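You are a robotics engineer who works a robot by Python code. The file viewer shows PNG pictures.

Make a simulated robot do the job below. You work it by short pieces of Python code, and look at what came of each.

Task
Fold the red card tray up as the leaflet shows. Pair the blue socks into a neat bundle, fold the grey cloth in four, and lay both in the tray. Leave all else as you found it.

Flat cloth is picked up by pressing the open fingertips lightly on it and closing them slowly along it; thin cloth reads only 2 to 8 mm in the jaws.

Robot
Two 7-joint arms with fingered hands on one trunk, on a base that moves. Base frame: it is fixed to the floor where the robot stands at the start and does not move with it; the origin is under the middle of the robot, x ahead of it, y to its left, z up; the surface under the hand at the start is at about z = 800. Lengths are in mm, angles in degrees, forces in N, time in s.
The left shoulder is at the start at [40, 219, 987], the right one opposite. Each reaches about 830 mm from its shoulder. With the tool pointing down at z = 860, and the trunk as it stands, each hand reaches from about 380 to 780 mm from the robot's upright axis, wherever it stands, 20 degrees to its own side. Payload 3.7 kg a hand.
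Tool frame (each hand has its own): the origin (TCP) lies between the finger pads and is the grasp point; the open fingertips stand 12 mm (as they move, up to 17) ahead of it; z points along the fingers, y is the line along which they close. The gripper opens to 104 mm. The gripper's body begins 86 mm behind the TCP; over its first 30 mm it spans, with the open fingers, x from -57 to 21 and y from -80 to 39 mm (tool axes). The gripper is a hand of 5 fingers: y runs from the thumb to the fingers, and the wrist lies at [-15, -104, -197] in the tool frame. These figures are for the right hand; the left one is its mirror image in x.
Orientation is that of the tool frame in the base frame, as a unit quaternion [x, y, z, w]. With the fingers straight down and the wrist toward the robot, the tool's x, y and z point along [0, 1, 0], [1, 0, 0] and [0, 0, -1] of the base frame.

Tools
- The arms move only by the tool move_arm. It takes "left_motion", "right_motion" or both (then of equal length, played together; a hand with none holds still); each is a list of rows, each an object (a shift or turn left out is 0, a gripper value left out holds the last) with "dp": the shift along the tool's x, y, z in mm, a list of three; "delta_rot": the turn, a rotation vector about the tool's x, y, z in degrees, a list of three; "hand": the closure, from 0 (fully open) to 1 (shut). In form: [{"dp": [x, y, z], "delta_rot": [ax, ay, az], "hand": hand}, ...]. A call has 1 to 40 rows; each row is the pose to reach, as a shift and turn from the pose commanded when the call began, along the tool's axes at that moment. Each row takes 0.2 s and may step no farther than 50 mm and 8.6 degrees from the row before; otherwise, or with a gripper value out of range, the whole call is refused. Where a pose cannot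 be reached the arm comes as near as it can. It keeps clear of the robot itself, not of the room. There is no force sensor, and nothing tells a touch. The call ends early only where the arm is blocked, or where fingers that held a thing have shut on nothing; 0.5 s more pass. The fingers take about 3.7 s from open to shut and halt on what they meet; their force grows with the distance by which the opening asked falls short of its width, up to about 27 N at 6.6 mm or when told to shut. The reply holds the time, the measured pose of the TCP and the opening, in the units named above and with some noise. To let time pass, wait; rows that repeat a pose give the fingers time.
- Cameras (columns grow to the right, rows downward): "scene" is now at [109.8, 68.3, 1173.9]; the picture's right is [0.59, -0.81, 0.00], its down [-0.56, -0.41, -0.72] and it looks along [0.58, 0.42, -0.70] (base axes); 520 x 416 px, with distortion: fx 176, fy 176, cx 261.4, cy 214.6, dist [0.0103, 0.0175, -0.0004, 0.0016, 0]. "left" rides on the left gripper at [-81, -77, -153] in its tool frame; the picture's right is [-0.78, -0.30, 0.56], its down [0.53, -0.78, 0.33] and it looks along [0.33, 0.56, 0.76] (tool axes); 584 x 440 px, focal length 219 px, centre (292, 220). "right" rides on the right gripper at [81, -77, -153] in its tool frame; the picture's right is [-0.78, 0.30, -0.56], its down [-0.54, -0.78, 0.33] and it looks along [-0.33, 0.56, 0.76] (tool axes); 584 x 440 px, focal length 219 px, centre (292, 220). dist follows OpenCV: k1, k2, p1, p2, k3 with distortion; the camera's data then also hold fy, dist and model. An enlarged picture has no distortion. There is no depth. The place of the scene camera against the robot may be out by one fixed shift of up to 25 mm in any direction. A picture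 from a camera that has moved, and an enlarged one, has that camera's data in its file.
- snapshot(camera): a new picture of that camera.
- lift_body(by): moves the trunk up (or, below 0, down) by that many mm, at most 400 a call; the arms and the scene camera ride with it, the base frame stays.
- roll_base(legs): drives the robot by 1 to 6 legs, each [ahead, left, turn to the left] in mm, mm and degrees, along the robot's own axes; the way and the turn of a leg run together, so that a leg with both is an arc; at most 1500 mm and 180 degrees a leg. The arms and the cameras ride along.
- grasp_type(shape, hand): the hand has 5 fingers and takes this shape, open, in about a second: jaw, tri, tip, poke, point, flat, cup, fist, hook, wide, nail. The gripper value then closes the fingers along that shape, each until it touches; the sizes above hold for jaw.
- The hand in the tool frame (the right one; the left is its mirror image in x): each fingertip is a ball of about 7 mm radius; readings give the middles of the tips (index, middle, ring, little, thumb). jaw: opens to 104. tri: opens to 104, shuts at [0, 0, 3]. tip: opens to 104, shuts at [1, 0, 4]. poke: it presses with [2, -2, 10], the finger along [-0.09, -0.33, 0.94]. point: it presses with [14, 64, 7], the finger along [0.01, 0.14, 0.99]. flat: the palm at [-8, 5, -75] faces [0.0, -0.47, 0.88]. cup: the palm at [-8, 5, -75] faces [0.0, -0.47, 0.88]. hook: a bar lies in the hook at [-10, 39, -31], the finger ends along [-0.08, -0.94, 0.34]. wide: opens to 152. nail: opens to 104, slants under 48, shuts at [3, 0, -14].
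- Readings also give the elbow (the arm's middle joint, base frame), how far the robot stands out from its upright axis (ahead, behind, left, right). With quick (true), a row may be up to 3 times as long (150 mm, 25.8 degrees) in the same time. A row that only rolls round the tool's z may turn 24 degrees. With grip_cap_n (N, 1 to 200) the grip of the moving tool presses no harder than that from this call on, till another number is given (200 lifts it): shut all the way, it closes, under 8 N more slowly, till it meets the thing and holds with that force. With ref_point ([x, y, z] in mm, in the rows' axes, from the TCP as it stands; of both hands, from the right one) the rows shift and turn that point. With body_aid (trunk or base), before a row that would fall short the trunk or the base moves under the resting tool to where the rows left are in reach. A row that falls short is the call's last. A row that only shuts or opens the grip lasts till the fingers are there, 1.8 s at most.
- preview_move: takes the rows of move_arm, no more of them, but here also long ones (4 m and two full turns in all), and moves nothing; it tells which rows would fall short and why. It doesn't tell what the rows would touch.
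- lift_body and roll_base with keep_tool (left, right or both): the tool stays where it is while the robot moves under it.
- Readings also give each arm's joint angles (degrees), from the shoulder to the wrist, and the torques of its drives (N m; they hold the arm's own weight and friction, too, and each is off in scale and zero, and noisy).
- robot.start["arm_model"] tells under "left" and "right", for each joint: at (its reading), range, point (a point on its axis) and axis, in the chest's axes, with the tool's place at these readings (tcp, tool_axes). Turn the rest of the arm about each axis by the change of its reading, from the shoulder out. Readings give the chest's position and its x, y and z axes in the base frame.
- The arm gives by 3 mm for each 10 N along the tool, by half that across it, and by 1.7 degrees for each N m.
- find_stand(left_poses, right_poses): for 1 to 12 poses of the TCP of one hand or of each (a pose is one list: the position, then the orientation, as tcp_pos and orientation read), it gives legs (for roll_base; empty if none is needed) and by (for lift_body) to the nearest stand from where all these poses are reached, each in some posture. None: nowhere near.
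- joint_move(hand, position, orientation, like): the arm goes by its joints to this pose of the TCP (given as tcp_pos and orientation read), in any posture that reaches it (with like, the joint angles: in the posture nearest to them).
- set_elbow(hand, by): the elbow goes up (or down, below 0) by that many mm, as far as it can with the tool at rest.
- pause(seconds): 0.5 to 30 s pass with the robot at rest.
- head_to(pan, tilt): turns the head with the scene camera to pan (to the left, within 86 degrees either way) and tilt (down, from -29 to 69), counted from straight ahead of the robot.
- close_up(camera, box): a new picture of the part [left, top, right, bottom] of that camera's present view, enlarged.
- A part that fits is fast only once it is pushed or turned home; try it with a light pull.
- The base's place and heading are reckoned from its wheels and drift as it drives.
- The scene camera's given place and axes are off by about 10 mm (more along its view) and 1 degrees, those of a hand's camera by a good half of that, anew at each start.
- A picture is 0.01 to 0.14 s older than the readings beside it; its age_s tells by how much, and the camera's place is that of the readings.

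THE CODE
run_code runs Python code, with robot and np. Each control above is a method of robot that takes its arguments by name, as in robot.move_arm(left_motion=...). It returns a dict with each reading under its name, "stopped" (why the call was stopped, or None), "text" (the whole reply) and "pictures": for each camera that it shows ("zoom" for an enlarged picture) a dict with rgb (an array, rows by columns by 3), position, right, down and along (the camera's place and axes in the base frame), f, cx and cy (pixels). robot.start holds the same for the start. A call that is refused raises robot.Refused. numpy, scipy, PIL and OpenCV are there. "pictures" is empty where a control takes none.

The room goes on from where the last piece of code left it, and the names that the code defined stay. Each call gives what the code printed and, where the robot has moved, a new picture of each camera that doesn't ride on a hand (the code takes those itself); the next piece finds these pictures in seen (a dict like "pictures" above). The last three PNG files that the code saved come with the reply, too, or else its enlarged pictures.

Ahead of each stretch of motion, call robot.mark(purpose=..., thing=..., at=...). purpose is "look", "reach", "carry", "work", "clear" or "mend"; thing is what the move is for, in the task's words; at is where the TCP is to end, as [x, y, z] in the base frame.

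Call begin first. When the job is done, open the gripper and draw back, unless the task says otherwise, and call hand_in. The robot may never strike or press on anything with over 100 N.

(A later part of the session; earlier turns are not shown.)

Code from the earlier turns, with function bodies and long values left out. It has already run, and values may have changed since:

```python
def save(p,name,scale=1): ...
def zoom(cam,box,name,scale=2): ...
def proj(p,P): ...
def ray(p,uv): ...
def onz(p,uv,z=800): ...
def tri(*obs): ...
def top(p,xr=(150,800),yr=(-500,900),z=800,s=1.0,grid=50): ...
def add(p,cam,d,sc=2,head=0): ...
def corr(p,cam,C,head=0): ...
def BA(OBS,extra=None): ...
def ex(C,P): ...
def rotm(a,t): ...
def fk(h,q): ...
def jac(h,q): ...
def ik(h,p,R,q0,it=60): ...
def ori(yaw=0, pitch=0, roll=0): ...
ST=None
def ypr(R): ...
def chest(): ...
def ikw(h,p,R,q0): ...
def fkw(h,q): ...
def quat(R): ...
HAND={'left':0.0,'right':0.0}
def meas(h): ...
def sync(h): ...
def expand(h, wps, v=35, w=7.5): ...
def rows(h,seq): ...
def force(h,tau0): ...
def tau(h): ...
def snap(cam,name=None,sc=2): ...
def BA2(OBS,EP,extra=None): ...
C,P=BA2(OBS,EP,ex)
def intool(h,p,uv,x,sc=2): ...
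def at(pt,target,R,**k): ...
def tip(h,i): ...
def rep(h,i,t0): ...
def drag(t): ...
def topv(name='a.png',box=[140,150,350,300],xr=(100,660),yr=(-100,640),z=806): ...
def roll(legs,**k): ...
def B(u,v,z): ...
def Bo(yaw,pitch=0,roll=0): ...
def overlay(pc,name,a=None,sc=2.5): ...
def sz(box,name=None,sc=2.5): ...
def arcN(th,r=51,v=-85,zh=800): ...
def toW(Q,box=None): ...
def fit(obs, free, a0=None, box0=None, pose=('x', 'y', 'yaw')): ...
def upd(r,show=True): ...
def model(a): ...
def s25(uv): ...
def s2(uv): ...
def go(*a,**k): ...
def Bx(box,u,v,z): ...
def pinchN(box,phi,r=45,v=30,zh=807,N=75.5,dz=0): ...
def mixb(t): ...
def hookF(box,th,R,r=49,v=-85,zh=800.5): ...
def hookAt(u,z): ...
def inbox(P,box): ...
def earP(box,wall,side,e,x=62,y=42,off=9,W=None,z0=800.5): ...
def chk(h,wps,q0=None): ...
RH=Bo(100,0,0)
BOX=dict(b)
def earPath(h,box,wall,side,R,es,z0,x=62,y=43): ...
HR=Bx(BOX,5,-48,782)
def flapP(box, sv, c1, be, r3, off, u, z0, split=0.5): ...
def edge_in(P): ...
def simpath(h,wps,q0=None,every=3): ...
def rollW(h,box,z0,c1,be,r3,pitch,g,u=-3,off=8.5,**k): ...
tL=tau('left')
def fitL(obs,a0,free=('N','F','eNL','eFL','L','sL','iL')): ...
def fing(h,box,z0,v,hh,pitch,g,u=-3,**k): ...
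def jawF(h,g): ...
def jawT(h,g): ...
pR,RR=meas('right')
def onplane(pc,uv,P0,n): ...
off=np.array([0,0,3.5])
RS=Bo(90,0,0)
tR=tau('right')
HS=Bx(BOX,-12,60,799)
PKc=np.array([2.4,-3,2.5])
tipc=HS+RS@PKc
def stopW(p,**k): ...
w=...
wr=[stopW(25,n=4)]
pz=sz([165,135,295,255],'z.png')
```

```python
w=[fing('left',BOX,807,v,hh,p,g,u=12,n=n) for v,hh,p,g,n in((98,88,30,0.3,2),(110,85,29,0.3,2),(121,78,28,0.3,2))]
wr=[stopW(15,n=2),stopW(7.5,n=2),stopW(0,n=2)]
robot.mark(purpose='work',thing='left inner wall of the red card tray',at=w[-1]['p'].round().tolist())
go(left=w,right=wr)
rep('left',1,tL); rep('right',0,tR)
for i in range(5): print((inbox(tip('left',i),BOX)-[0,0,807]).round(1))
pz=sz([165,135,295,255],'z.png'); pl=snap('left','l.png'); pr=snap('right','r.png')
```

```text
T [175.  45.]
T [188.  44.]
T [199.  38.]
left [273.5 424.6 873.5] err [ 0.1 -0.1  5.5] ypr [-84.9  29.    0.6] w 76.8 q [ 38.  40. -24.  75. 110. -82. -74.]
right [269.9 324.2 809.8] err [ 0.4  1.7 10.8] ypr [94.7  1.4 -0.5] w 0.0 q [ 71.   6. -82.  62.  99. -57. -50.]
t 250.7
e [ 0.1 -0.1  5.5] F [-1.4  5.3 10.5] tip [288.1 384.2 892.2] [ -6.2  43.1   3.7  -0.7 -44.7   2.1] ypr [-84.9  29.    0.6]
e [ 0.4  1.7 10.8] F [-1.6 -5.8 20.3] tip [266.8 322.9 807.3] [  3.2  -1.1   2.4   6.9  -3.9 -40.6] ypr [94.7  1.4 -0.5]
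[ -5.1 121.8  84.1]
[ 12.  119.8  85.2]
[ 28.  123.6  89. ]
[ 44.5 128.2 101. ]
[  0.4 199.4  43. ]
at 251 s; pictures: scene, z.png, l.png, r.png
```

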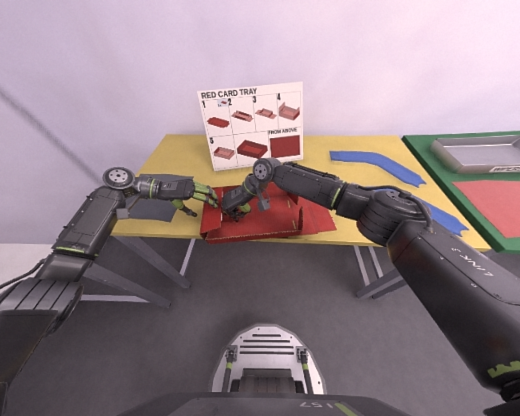

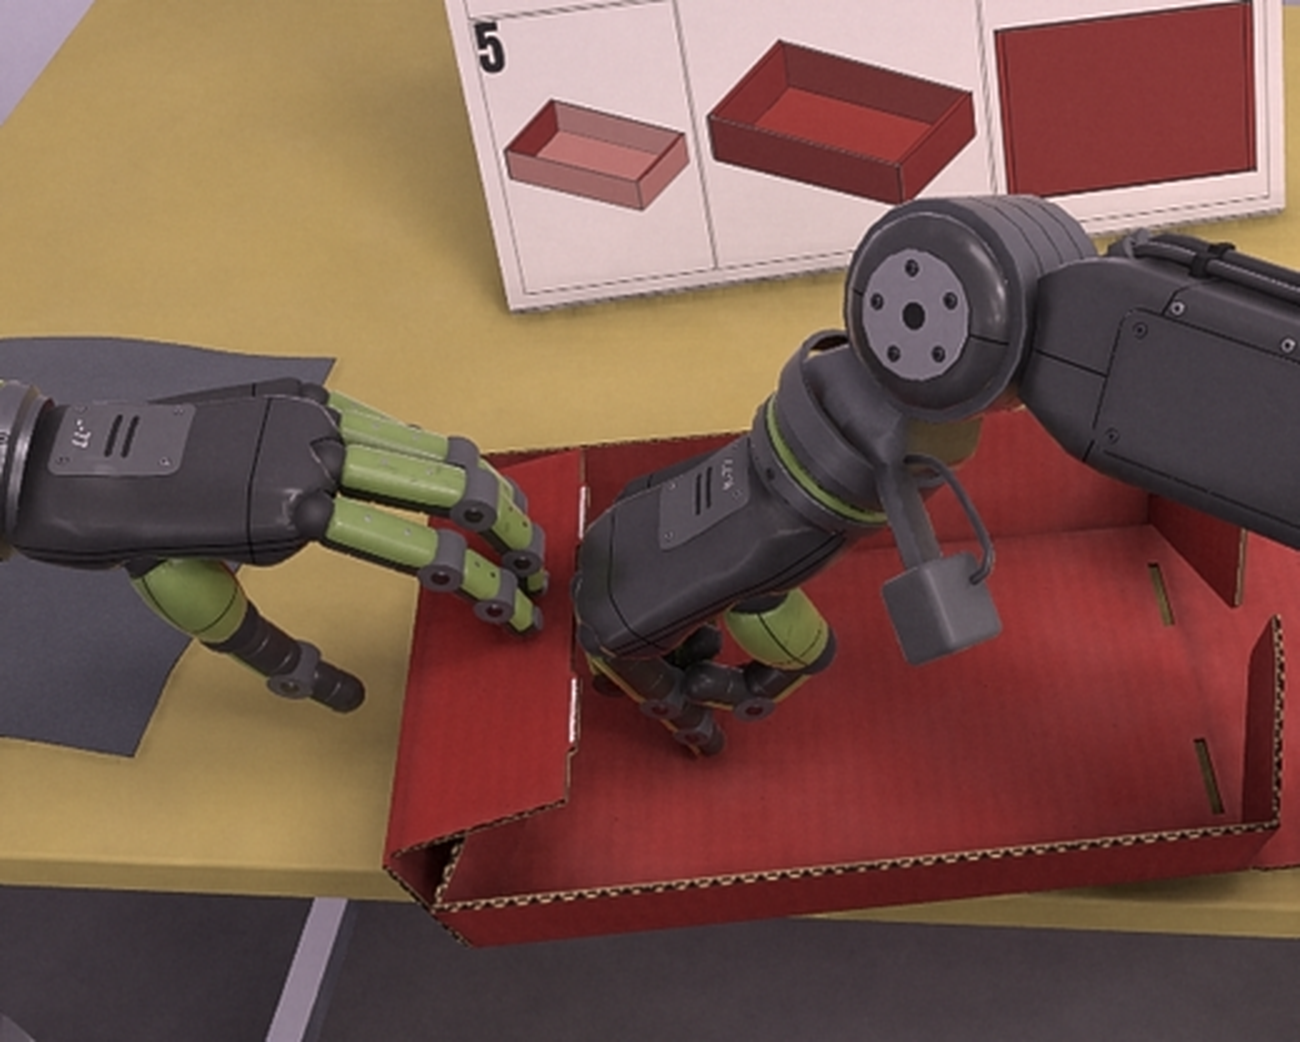

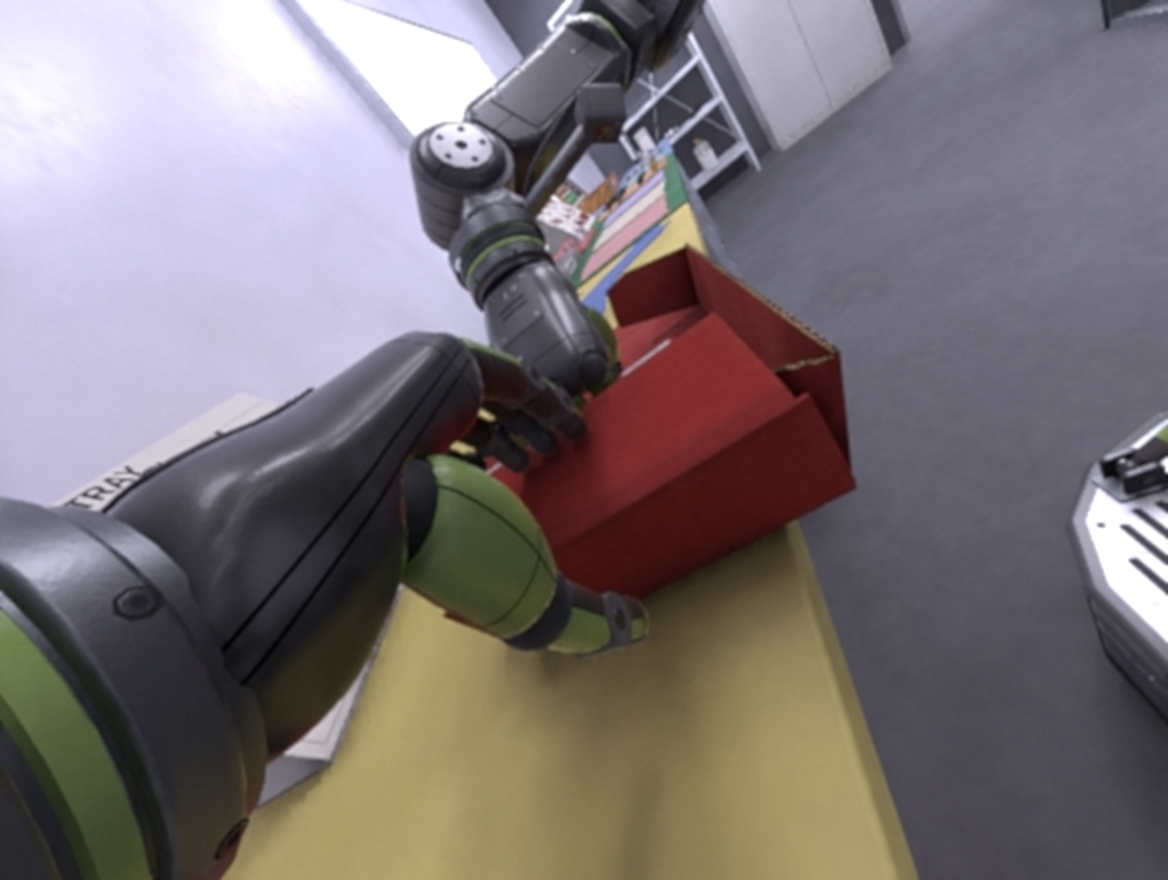

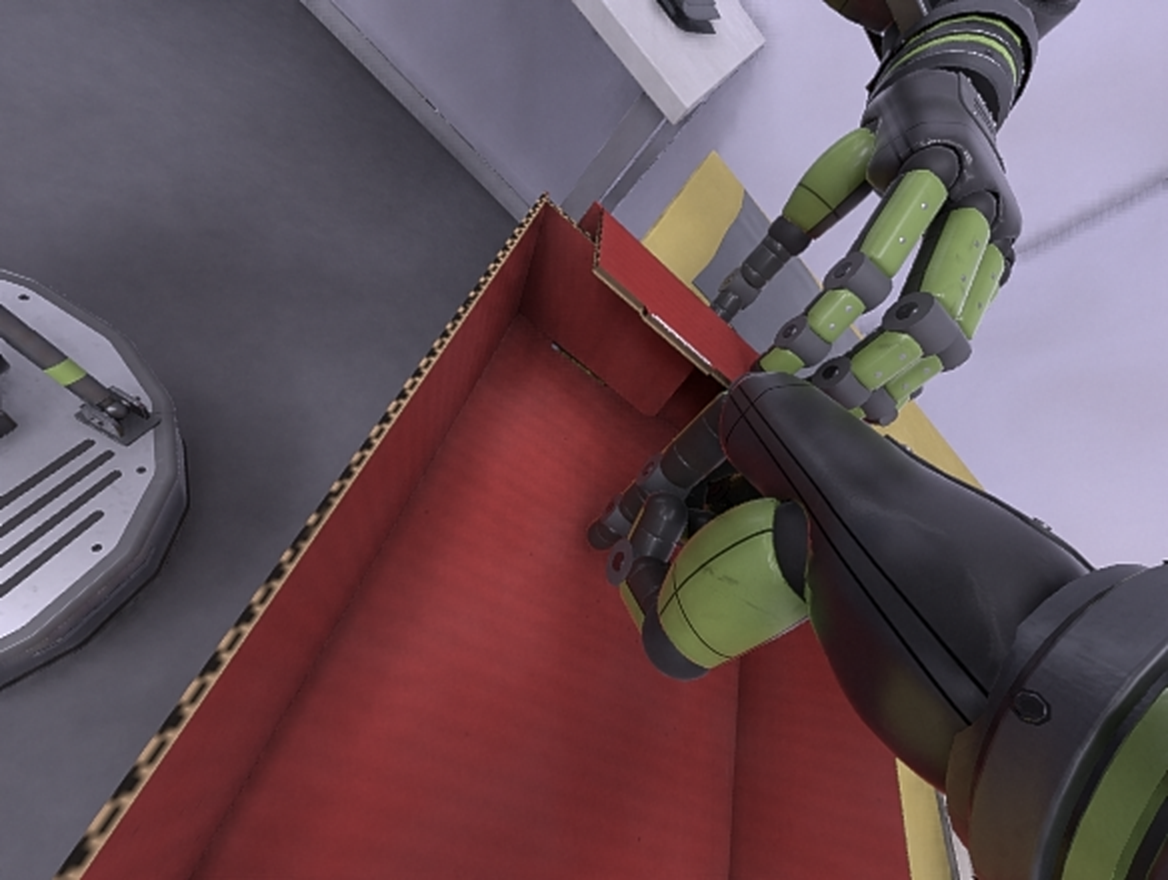

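```python
w=[fing('left',BOX,807,v,hh,p,g,u=12,n=n) for v,hh,p,g,n in((121,69,24,0.3,2),(120,60,20,0.3,2))]
robot.mark(purpose='work',thing='left inner wall of the red card tray',at=w[-1]['p'].round().tolist())
go(left=w)
rep('left',1,tL); rep('right',0,tR)
for i in range(5): print((inbox(tip('left',i),BOX)-[0,0,807]).round(1))
pz=sz([165,135,295,255],'z.png'); pl=snap('left','l.png'); prz=corr(zoom('right',[220,70,440,235],'r.png',2),'right',C)
```

```text
T [202.  35.]
T [203.  31.]
left [274.  424.  865.1] err [ 0.6 -1.7  9.3] ypr [-85.   21.6   0.8] w 76.2 q [ 41.  41. -29.  77. 105. -81. -71.]
right [270.  323.4 810.3] err [ 0.5  0.9 11.3] ypr [94.5  0.9 -0.5] w 0.0 q [ 71.   6. -83.  62.  98. -58. -49.]
t 252.0
e [ 0.6 -1.7  9.3] F [-2.7  2.5 16.2] tip [289.3 381.6 879.3] [ -6.3  43.9   4.   -0.7 -44.7   2.1] ypr [-85.   21.6   0.8]
e [ 0.5  0.9 11.3] F [-0.2 -4.7 20.9] tip [267.8 323.4 807.3] [  2.2   0.1   3.    6.9  -3.9 -40.6] ypr [94.5  0.9 -0.5]
[ -4.8 118.4  70.5]
[ 12.9 117.1  72.3]
[ 28.4 120.4  75.6]
[ 44.8 123.4  88.2]
[  0.9 201.5  39.7]
at 252 s; pictures: scene, z.png, l.png, r.png
```

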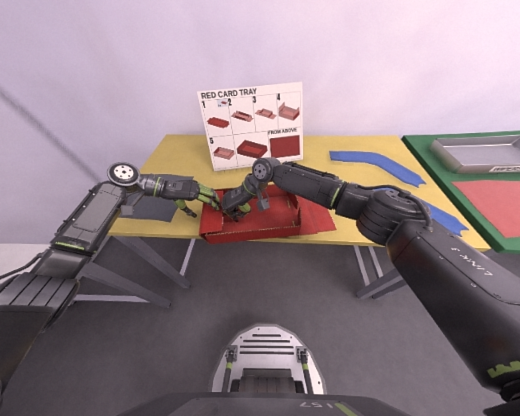

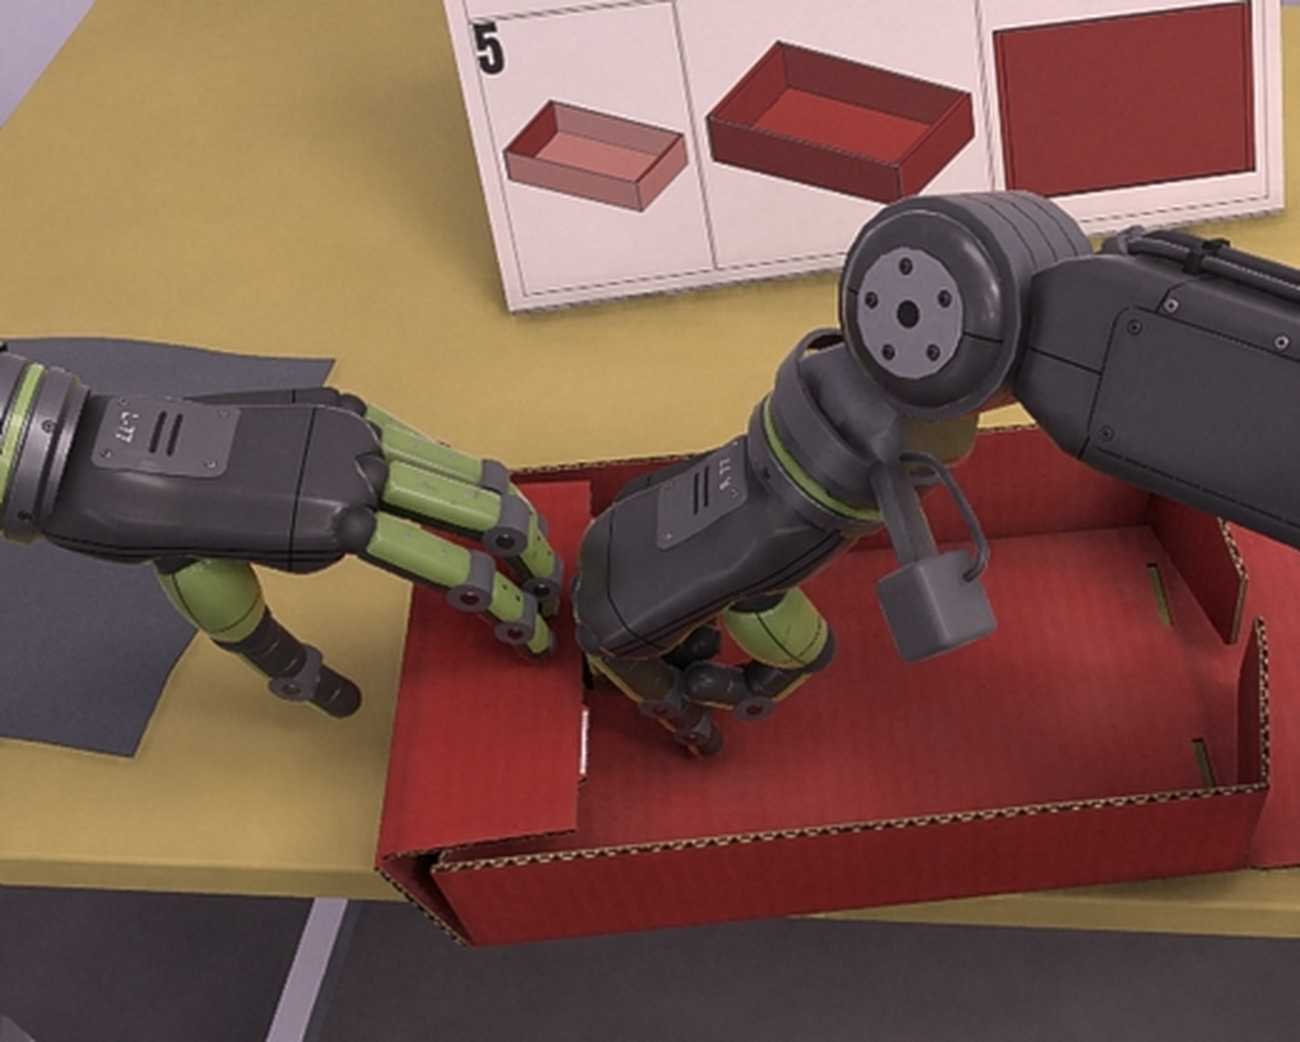

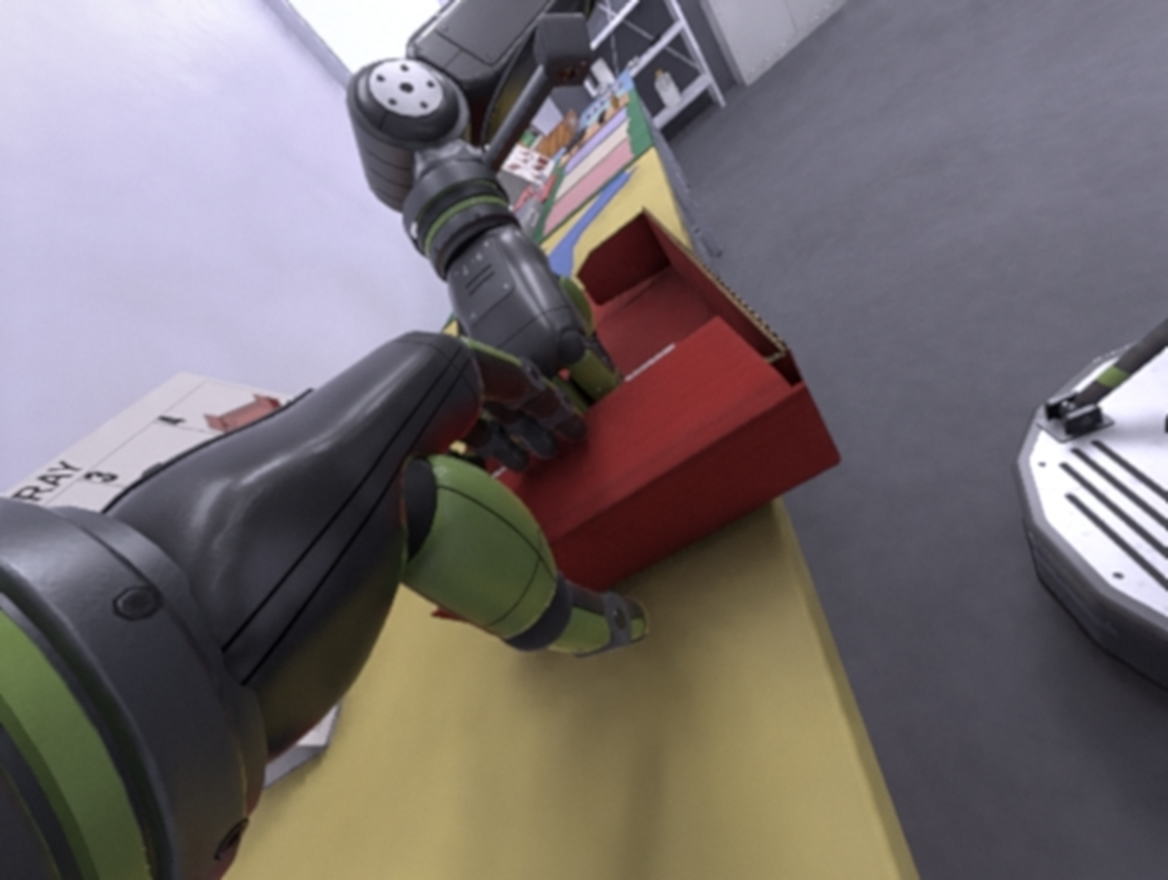

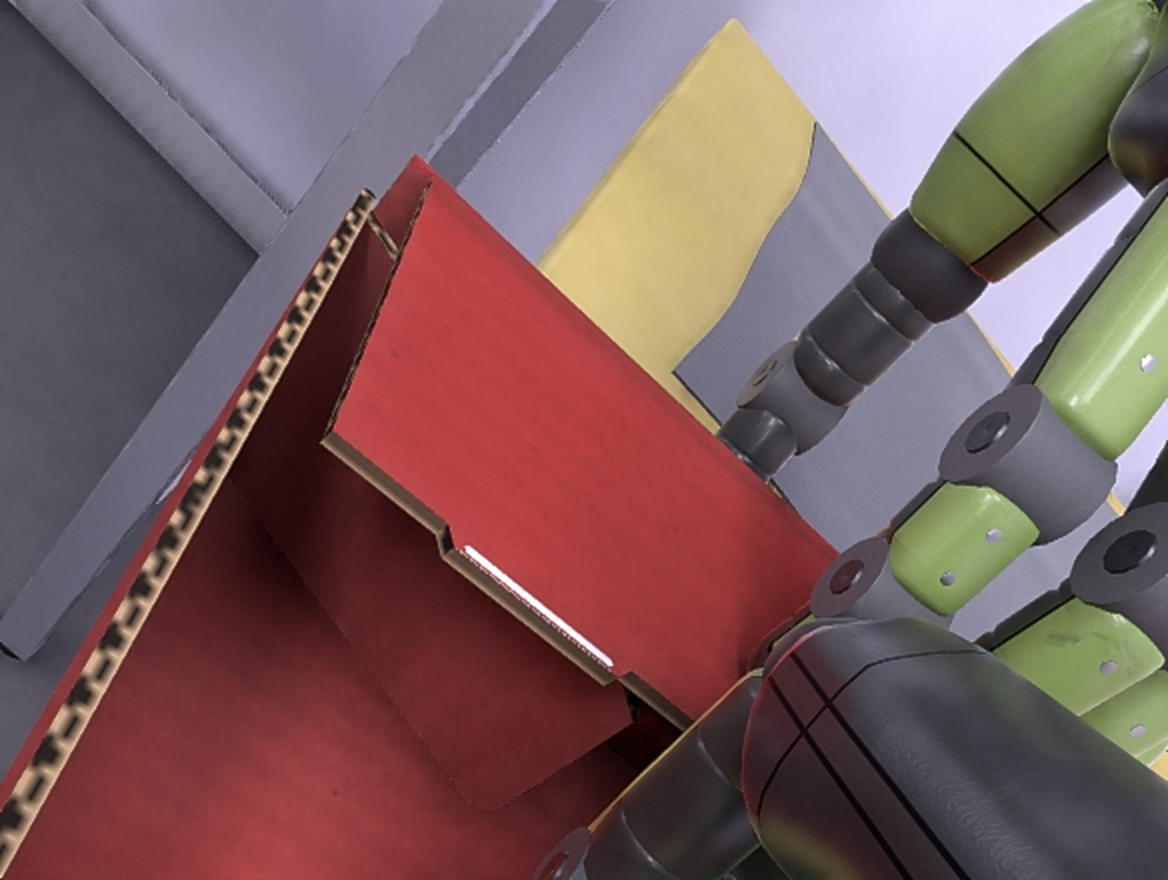

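```python
plc=corr(pl,'left',C)
obs=[(pz,2.5,{('iL',3):(577,828),('iL',2):(590,482),('N',2):(435,868),('N',3):(1268,788),('slotRn',0):(1195,740),('slotRf',1):(1148,564),('slotRf',0):(1162,626),('L',3):(378,868),('floor',3):(470,945),('eNR',3):(1262,622)}),
(prz,2,{('iL',3):(326,439),('N',2):(369,195),('L',3):(416,157),('eNL',3):(633,721),('eNL',2):(497,811)}),
(plc,2,{('L',3):(805,383),('iL',3):(716,316),('N',2):(789,351),('floor',3):(839,463),('N',3):(645,209)})]
b,a=fitL(obs,dict(N=88,F=85,eNL=112,eFL=112,L=72,sL=50,iL=55),free=('N','eNL','eNR','L','sL','iL'))
print(inbox(onplane(pz,np.array([560,466])/2.5,np.array([0,0,803.5+62]),np.array([0,0,1.])),b))
```

```text
rms px 4.97 {'c': [286.9, 262.3], 'yaw': 4.6, 'z': 804.5} {'N': 86.0, 'eNL': 117.6, 'eNR': 78.0, 'leaf': 0.0, 'F': 85.0, 'eFL': 112.0, 'eFR': 77.6, 'L': 75.0, 'sL': 92.3, 'iL': 13.8}
eNL [[-92.0, 146.0, 2.0], [-19.0, 108.0, 8.0], [-16.0, 106.0, 11.0], [-18.0, 106.0, 50.0], [-41.0, 117.0, 60.0], [-96.0, 146.0, 61.0]]
eFL [[92.0, 146.0, 2.0], [16.0, 115.0, 9.0], [12.0, 113.0, 13.0], [16.0, 113.0, 51.0], [40.0, 123.0, 61.0], [97.0, 146.0, 61.0]]
L [[-94.0, 148.0, 0.0], [94.0, 148.0, 0.0], [94.0, 165.0, 61.0], [-94.0, 165.0, 61.0]]
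sL [[-90.0, 165.0, 61.0], [90.0, 165.0, 61.0], [89.0, 158.0, 63.0], [-89.0, 158.0, 63.0]]
iL [[-89.0, 158.0, 63.0], [89.0, 158.0, 63.0], [86.0, 97.0, 62.0], [-86.0, 97.0, 62.0]]
[ 94.2 111.6 865.5]
at 252 s; pictures: none, as the robot has not moved
```

```python
HS2=Bx(BOX,-12,0,799); R15=Bo(90,10,0)
wr=[dict(p=HS+[0,0,22],R=RS,n=1),dict(p=HS2+[0,0,24],R=R15,n=2),dict(p=HS2,R=R15,n=2)]
w=[fing('left',BOX,807,v,hh,p,g,u=10,n=n) for v,hh,p,g,n in((119,63,21,0.5,5),(106,65,20,0.5,2),(94,66,19,0.5,2))]
robot.mark(purpose='work',thing='left end wall of the red card tray',at=w[-1]['p'].round().tolist())
go(left=w,right=wr,grip_cap_n=12)
rep('left',1,tL); rep('right',0,tR)
for i in range(5): print((inbox(tip('left',i),BOX)-[0,0,807]).round(1))
pz=sz([165,135,295,255],'z.png'); pl=snap('left','l.png'); prz=corr(zoom('right',[220,70,440,235],'r.png',2),'right',C)
```

```text
T [183.  40.]
T [170.  43.]
T [158.  45.]
left [275.4 390.8 866.7] err [0.9 0.6 0.8] ypr [-84.8  19.1   0.4] w 52.8 q [ 42.  38. -32.  81. 100. -78. -65.]
right [274.8 264.7 809.3] err [-0.   2.  10.3] ypr [94.9 10.7 -0.3] w 0.0 q [ 65.  18. -76.  68. 107. -57. -62.]
t 254.3
e [0.9 0.6 0.8] F [-2.2  6.9  3.8] tip [287.9 360.  873.5] [ -5.7  33.4   4.4   0.2 -35.9   2.4] ypr [-84.8  19.1   0.4]
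e [-0.   2.  10.3] F [-1.7 -1.8 17.7] tip [271.9 261.8 806.5] [  3.1  -3.1   2.2   6.9  -3.9 -40.6] ypr [94.9 10.7 -0.3]
[-5.7 94.5 66.5]
[ 9.6 95.7 66.5]
[26.9 95.2 71.2]
[42.6 99.  82.6]
[  0.1 160.6  45.7]
at 255 s; pictures: scene, z.png, l.png, r.png
```

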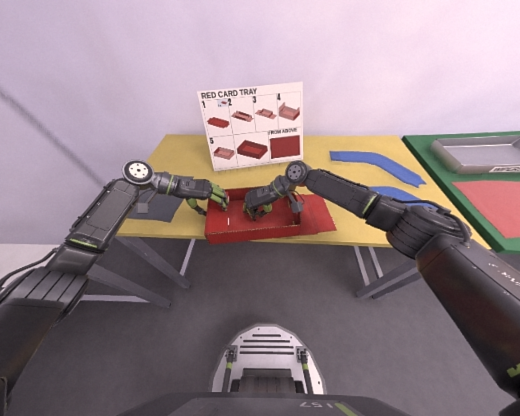

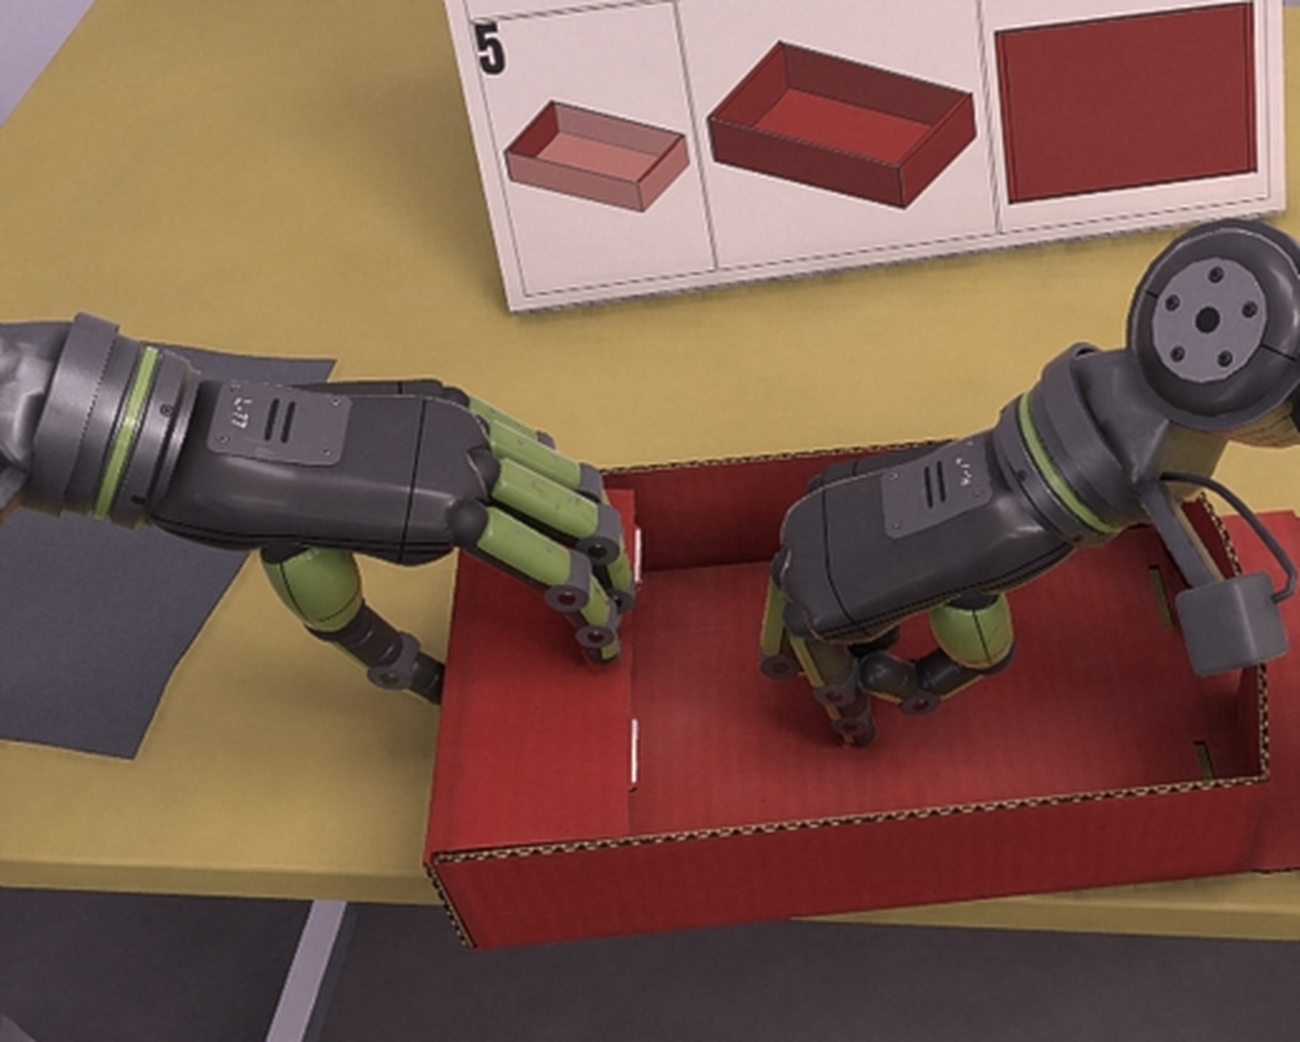

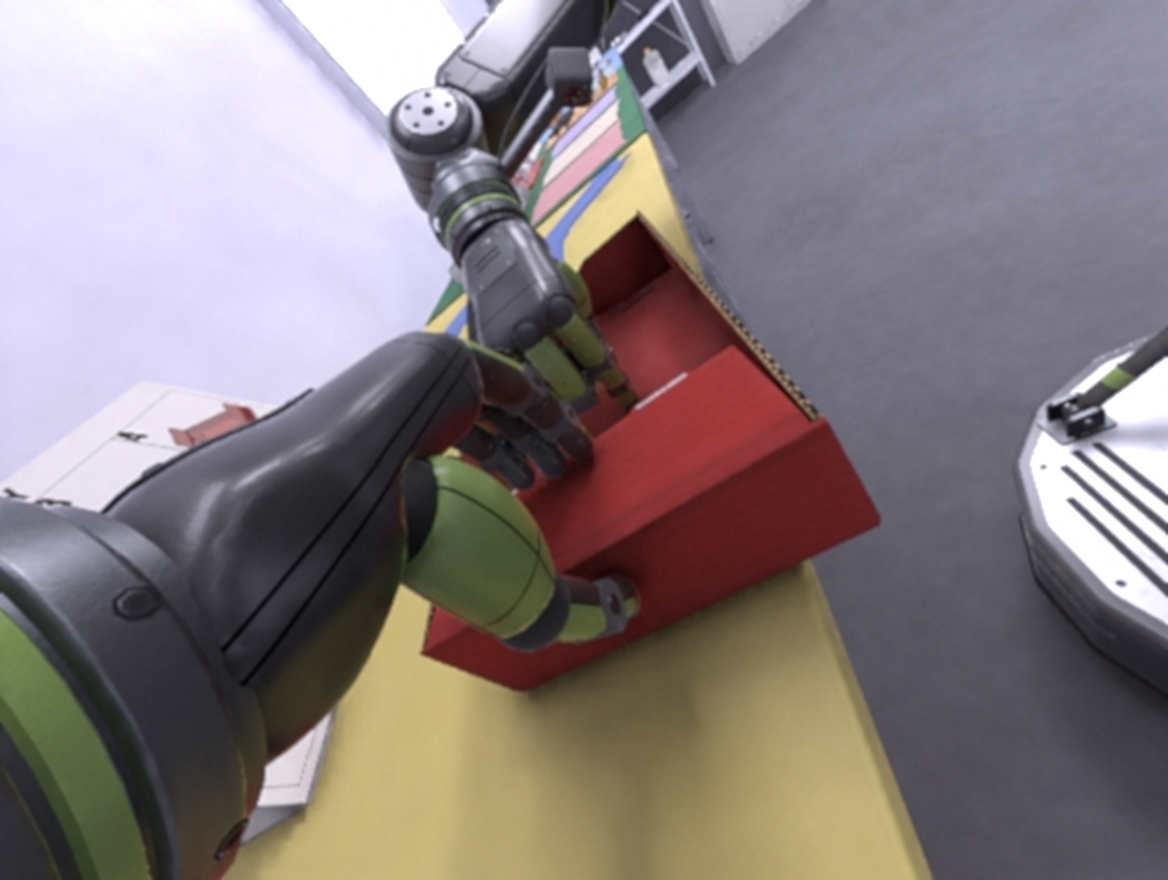

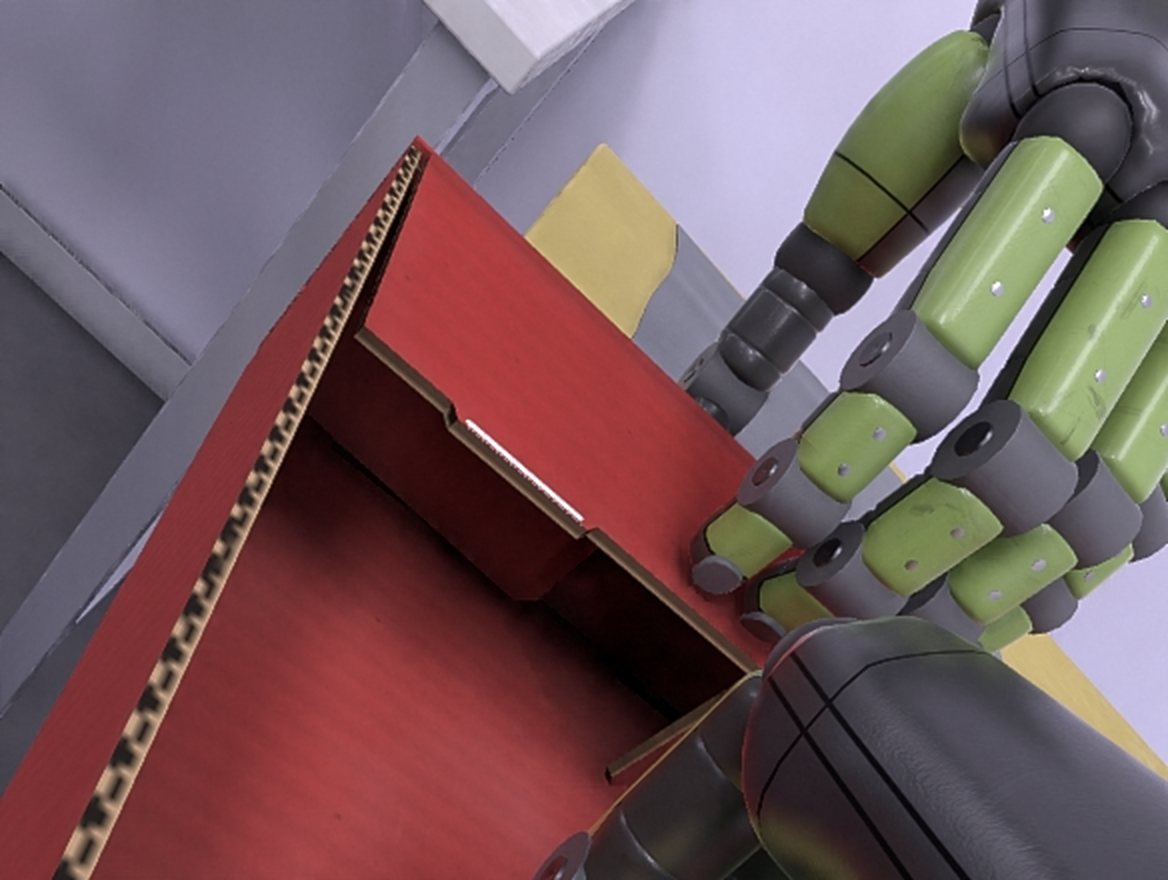

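```python
plc=corr(pl,'left',C)
obs=[(pz,2.5,{('iL',3):(628,835),('iL',2):(633,491),('N',2):(437,857),('N',3):(1267,778),('slotRn',0):(1197,742),('slotRf',1):(1150,566),('slotRf',0):(1164,628),('L',3):(426,860),('floor',3):(472,947)}),
(prz,2,{('iL',3):(360,334),('N',2):(415,150),('L',3):(418,137),('eNL',2):(541,597),('eFL',2):(609,774)}),
(plc,2,{('L',3):(825,420),('iL',3):(731,346),('floor',3):(880,520),('floor',2):(527,690),('N',3):(641,213),('L',2):(422,652)})]
b,a=fitL(obs,dict(N=88,F=88,eNL=102,eFL=135,L=88,sL=50,iL=45),free=('N','eNL','eFL','L','sL','iL'))
zoom('right',[290,150,390,225],'r.png',2)
```

```text
rms px 4.63 {'c': [287.3, 262.4], 'yaw': 4.7, 'z': 803.6} {'N': 90.2, 'eNL': 95.6, 'eNR': 77.8, 'leaf': 0.0, 'F': 88.0, 'eFL': 127.6, 'eFR': 77.6, 'L': 90.4, 'sL': 75.1, 'iL': 23.6}
eNL [[-92.0, 146.0, 2.0], [-9.0, 138.0, 2.0], [-5.0, 137.0, 6.0], [-5.0, 137.0, 44.0], [-30.0, 140.0, 56.0], [-92.0, 146.0, 61.0]]
eFL [[92.0, 146.0, 2.0], [26.0, 95.0, 5.0], [23.0, 93.0, 8.0], [25.0, 93.0, 47.0], [45.0, 108.0, 58.0], [94.0, 146.0, 61.0]]
L [[-94.0, 148.0, 0.0], [94.0, 148.0, 0.0], [94.0, 148.0, 63.0], [-94.0, 148.0, 63.0]]
sL [[-90.0, 148.0, 63.0], [90.0, 148.0, 63.0], [89.0, 141.0, 65.0], [-89.0, 141.0, 65.0]]
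iL [[-89.0, 141.0, 65.0], [89.0, 141.0, 65.0], [86.0, 81.0, 56.0], [-86.0, 81.0, 56.0]]
at 255 s; pictures: r.png
```

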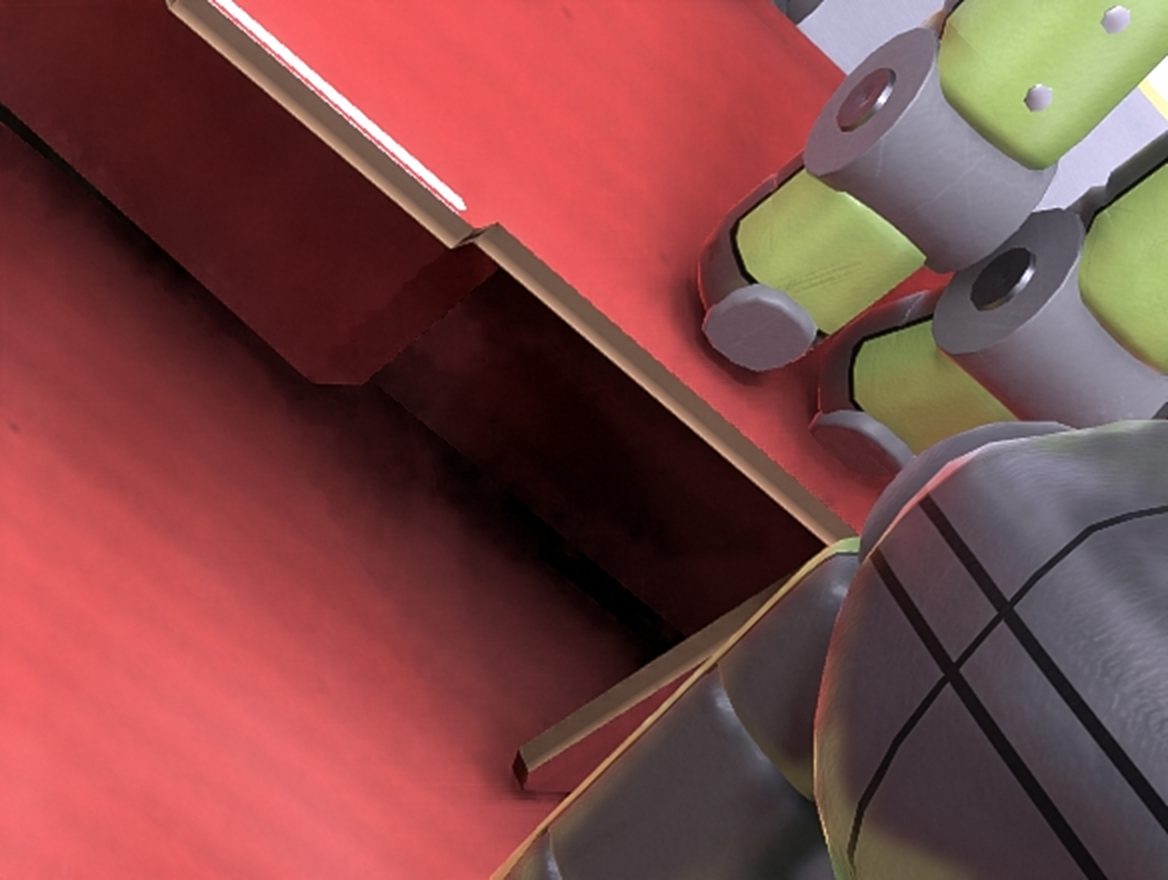

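```python
w=[fing('left',BOX,807,v,hh,p,g,u=10,n=n) for v,hh,p,g,n in((97,73,25,0.5,2),)]
robot.mark(purpose='mend',thing='far left ear of the red card tray',at=w[-1]['p'].round().tolist())
go(left=w)
rep('left',1,tL)
for i in range(5): print((inbox(tip('left',i),BOX)-[0,0,807]).round(1))
pz=sz([165,135,295,255],'z.png'); prz=corr(zoom('right',[220,70,440,235],'r.png',2),'right',C)
```

```text
T [159.  46.]
left [274.6 393.  869.4] err [ 0.3  0.7 -0.1] ypr [-84.6  24.9   0.1] w 53.4 q [ 40.  38. -28.  79. 105. -78. -69.]
right [274.8 263.2 809.4] err [-0.   0.5 10.4] ypr [95.  10.6 -0.2] w 0.0 q [ 65.  18. -76.  68. 107. -57. -62.]
t 255.4
e [ 0.3  0.7 -0.1] F [-1.1  7.1  2.8] tip [288.7 361.1 879.8] [ -5.7  33.4   4.4   0.7 -35.2   1.9] ypr [-84.6  24.9   0.1]
[-6.2 97.6 72.4]
[10.5 96.7 72.8]
[26.4 98.8 77. ]
[ 42.1 103.8  87.9]
[ -0.1 160.9  45.9]
at 255 s; pictures: scene, z.png, r.png
```

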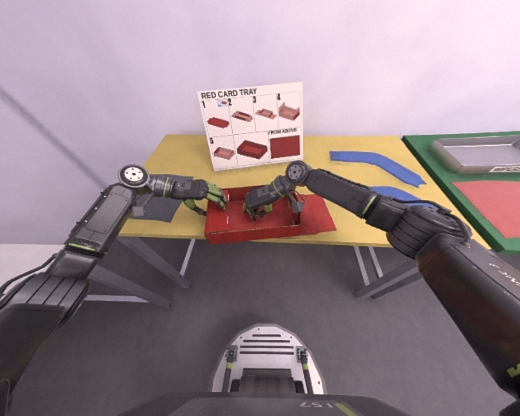

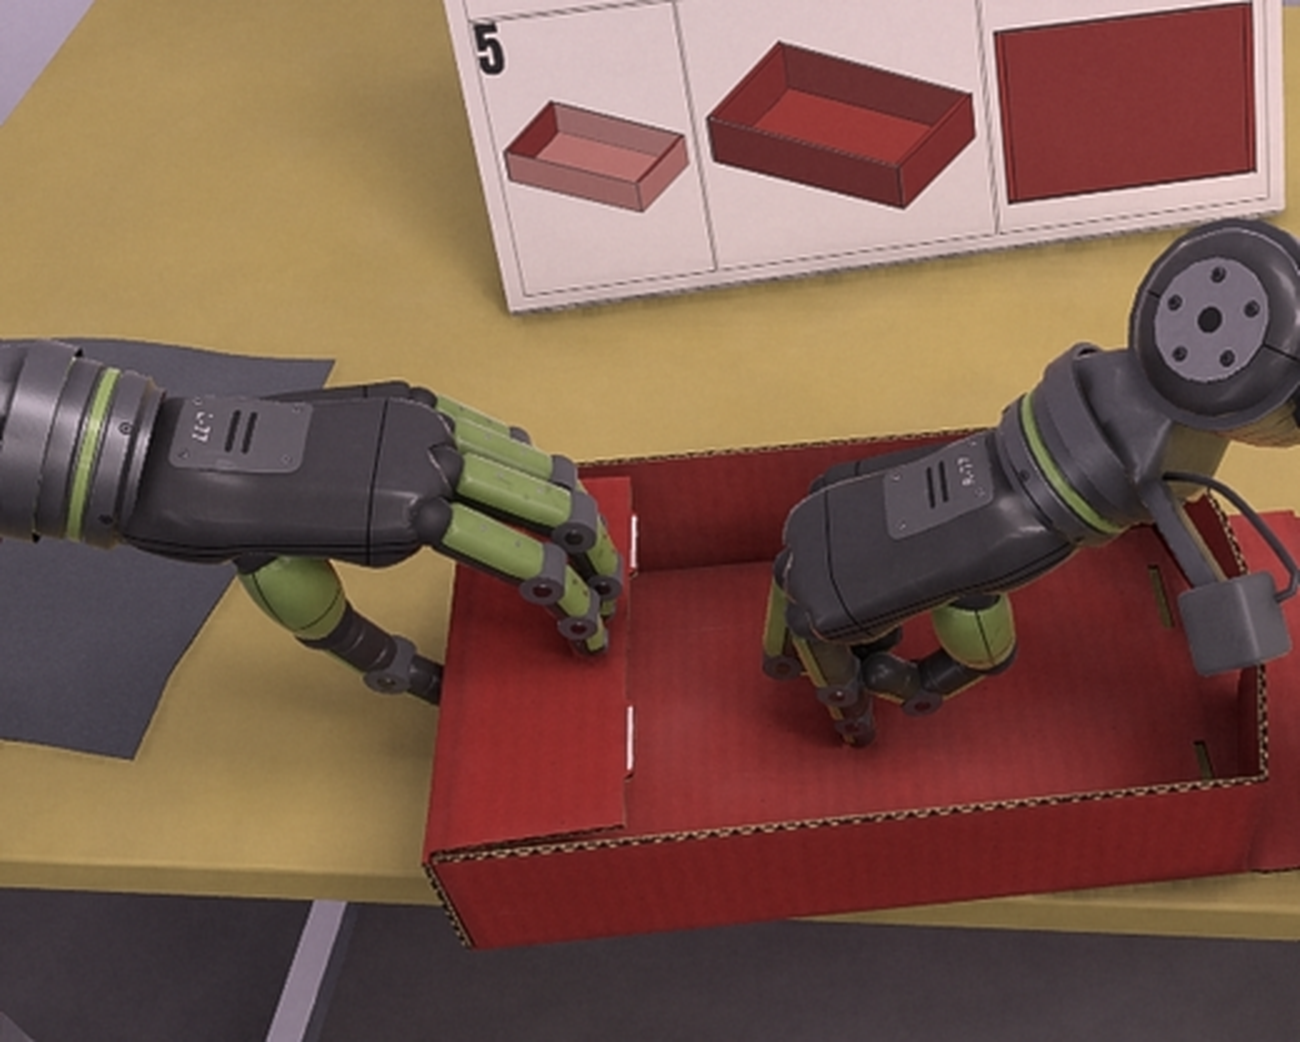

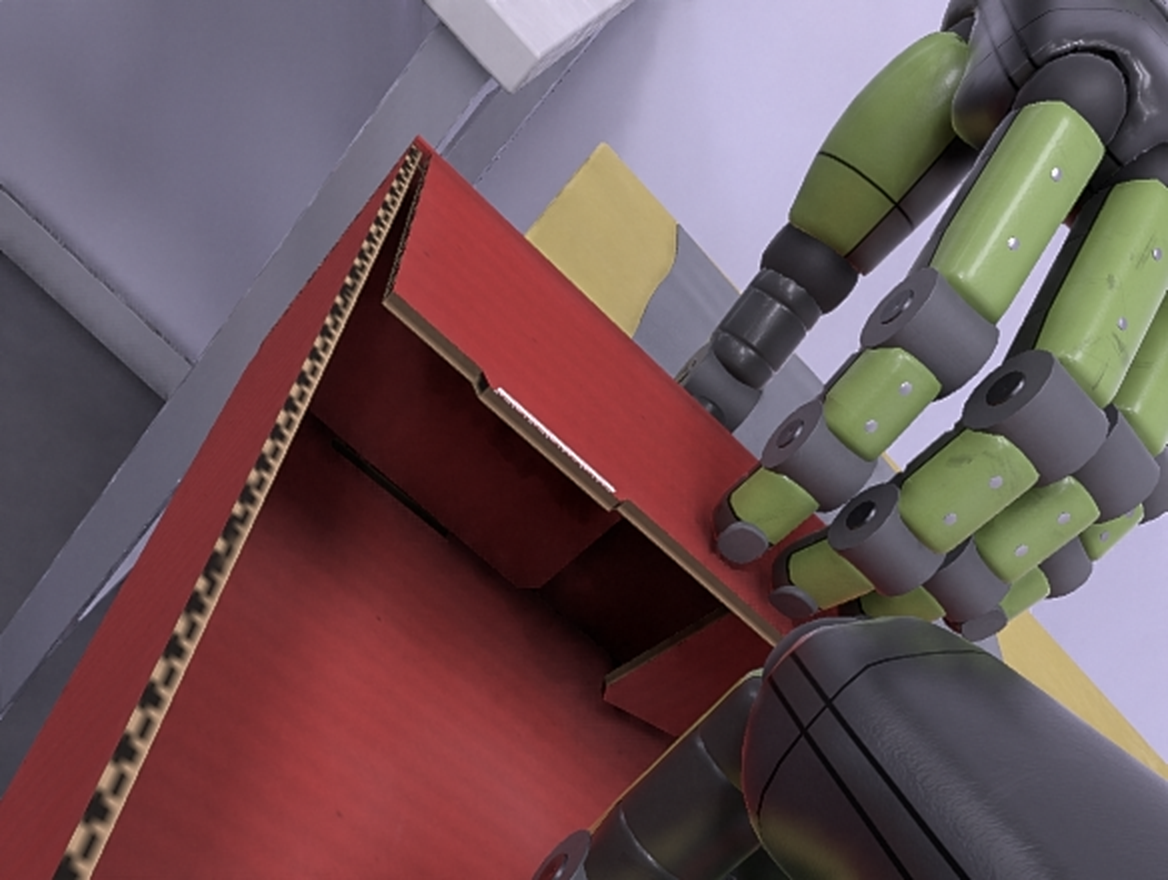

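```python
def ft(h,box,z0,F,T,u=10,**k):
    d=np.array(T,float)-F; L=np.linalg.norm(d); g=float(np.clip((120-L)/102,0,1)); p=np.degrees(np.arctan2(-d[1],d[0]))-np.degrees(1.7/L)*0
    print('g',round(g,2),'pitch',round(p),end=' '); return fing(h,box,z0,F[0],F[1],p,g,u=u,**k)
w=[ft('left',BOX,807,F,T,n=n) for F,T,n in(((96,63),(160,45),2),((97,54),(160,42),2),((102,44),(160,39),2))]
robot.mark(purpose='work',thing='left inner wall of the red card tray',at=w[-1]['p'].round().tolist())
go(left=w)
rep('left',1,tL)
for i in range(5): print((inbox(tip('left',i),BOX)-[0,0,807]).round(1))
pz=sz([165,135,295,255],'z.png'); prz=corr(zoom('right',[220,70,440,235],'r.png',2),'right',C)
```

```text
g 0.52 pitch 16 T [159.  47.]
g 0.55 pitch 11 T [159.  44.]
g 0.61 pitch 5 T [159.  41.]
left [274.9 391.2 864.6] err [ 0.7 -2.3 12. ] ypr [-84.6   7.    0.6] w 46.8 q [ 48.  38. -38.  84.  91. -81. -57.]
right [274.4 261.3 809.5] err [-0.4 -1.4 10.5] ypr [94.9 10.6 -0.3] w 0.0 q [ 65.  18. -76.  67. 107. -57. -62.]
t 257.1
e [ 0.7 -2.3 12. ] F [-4.   4.8 20.6] tip [288.8 360.  866.4] [ -5.7  29.6   2.8   0.  -31.5   3.1] ypr [-84.6   7.    0.6]
[-6.1 98.2 58.4]
[10.5 95.7 59.4]
[ 26.1 103.2  62. ]
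[ 43.2 103.3  73.1]
[ -0.6 158.8  50.7]
at 257 s; pictures: scene, z.png, r.png
```

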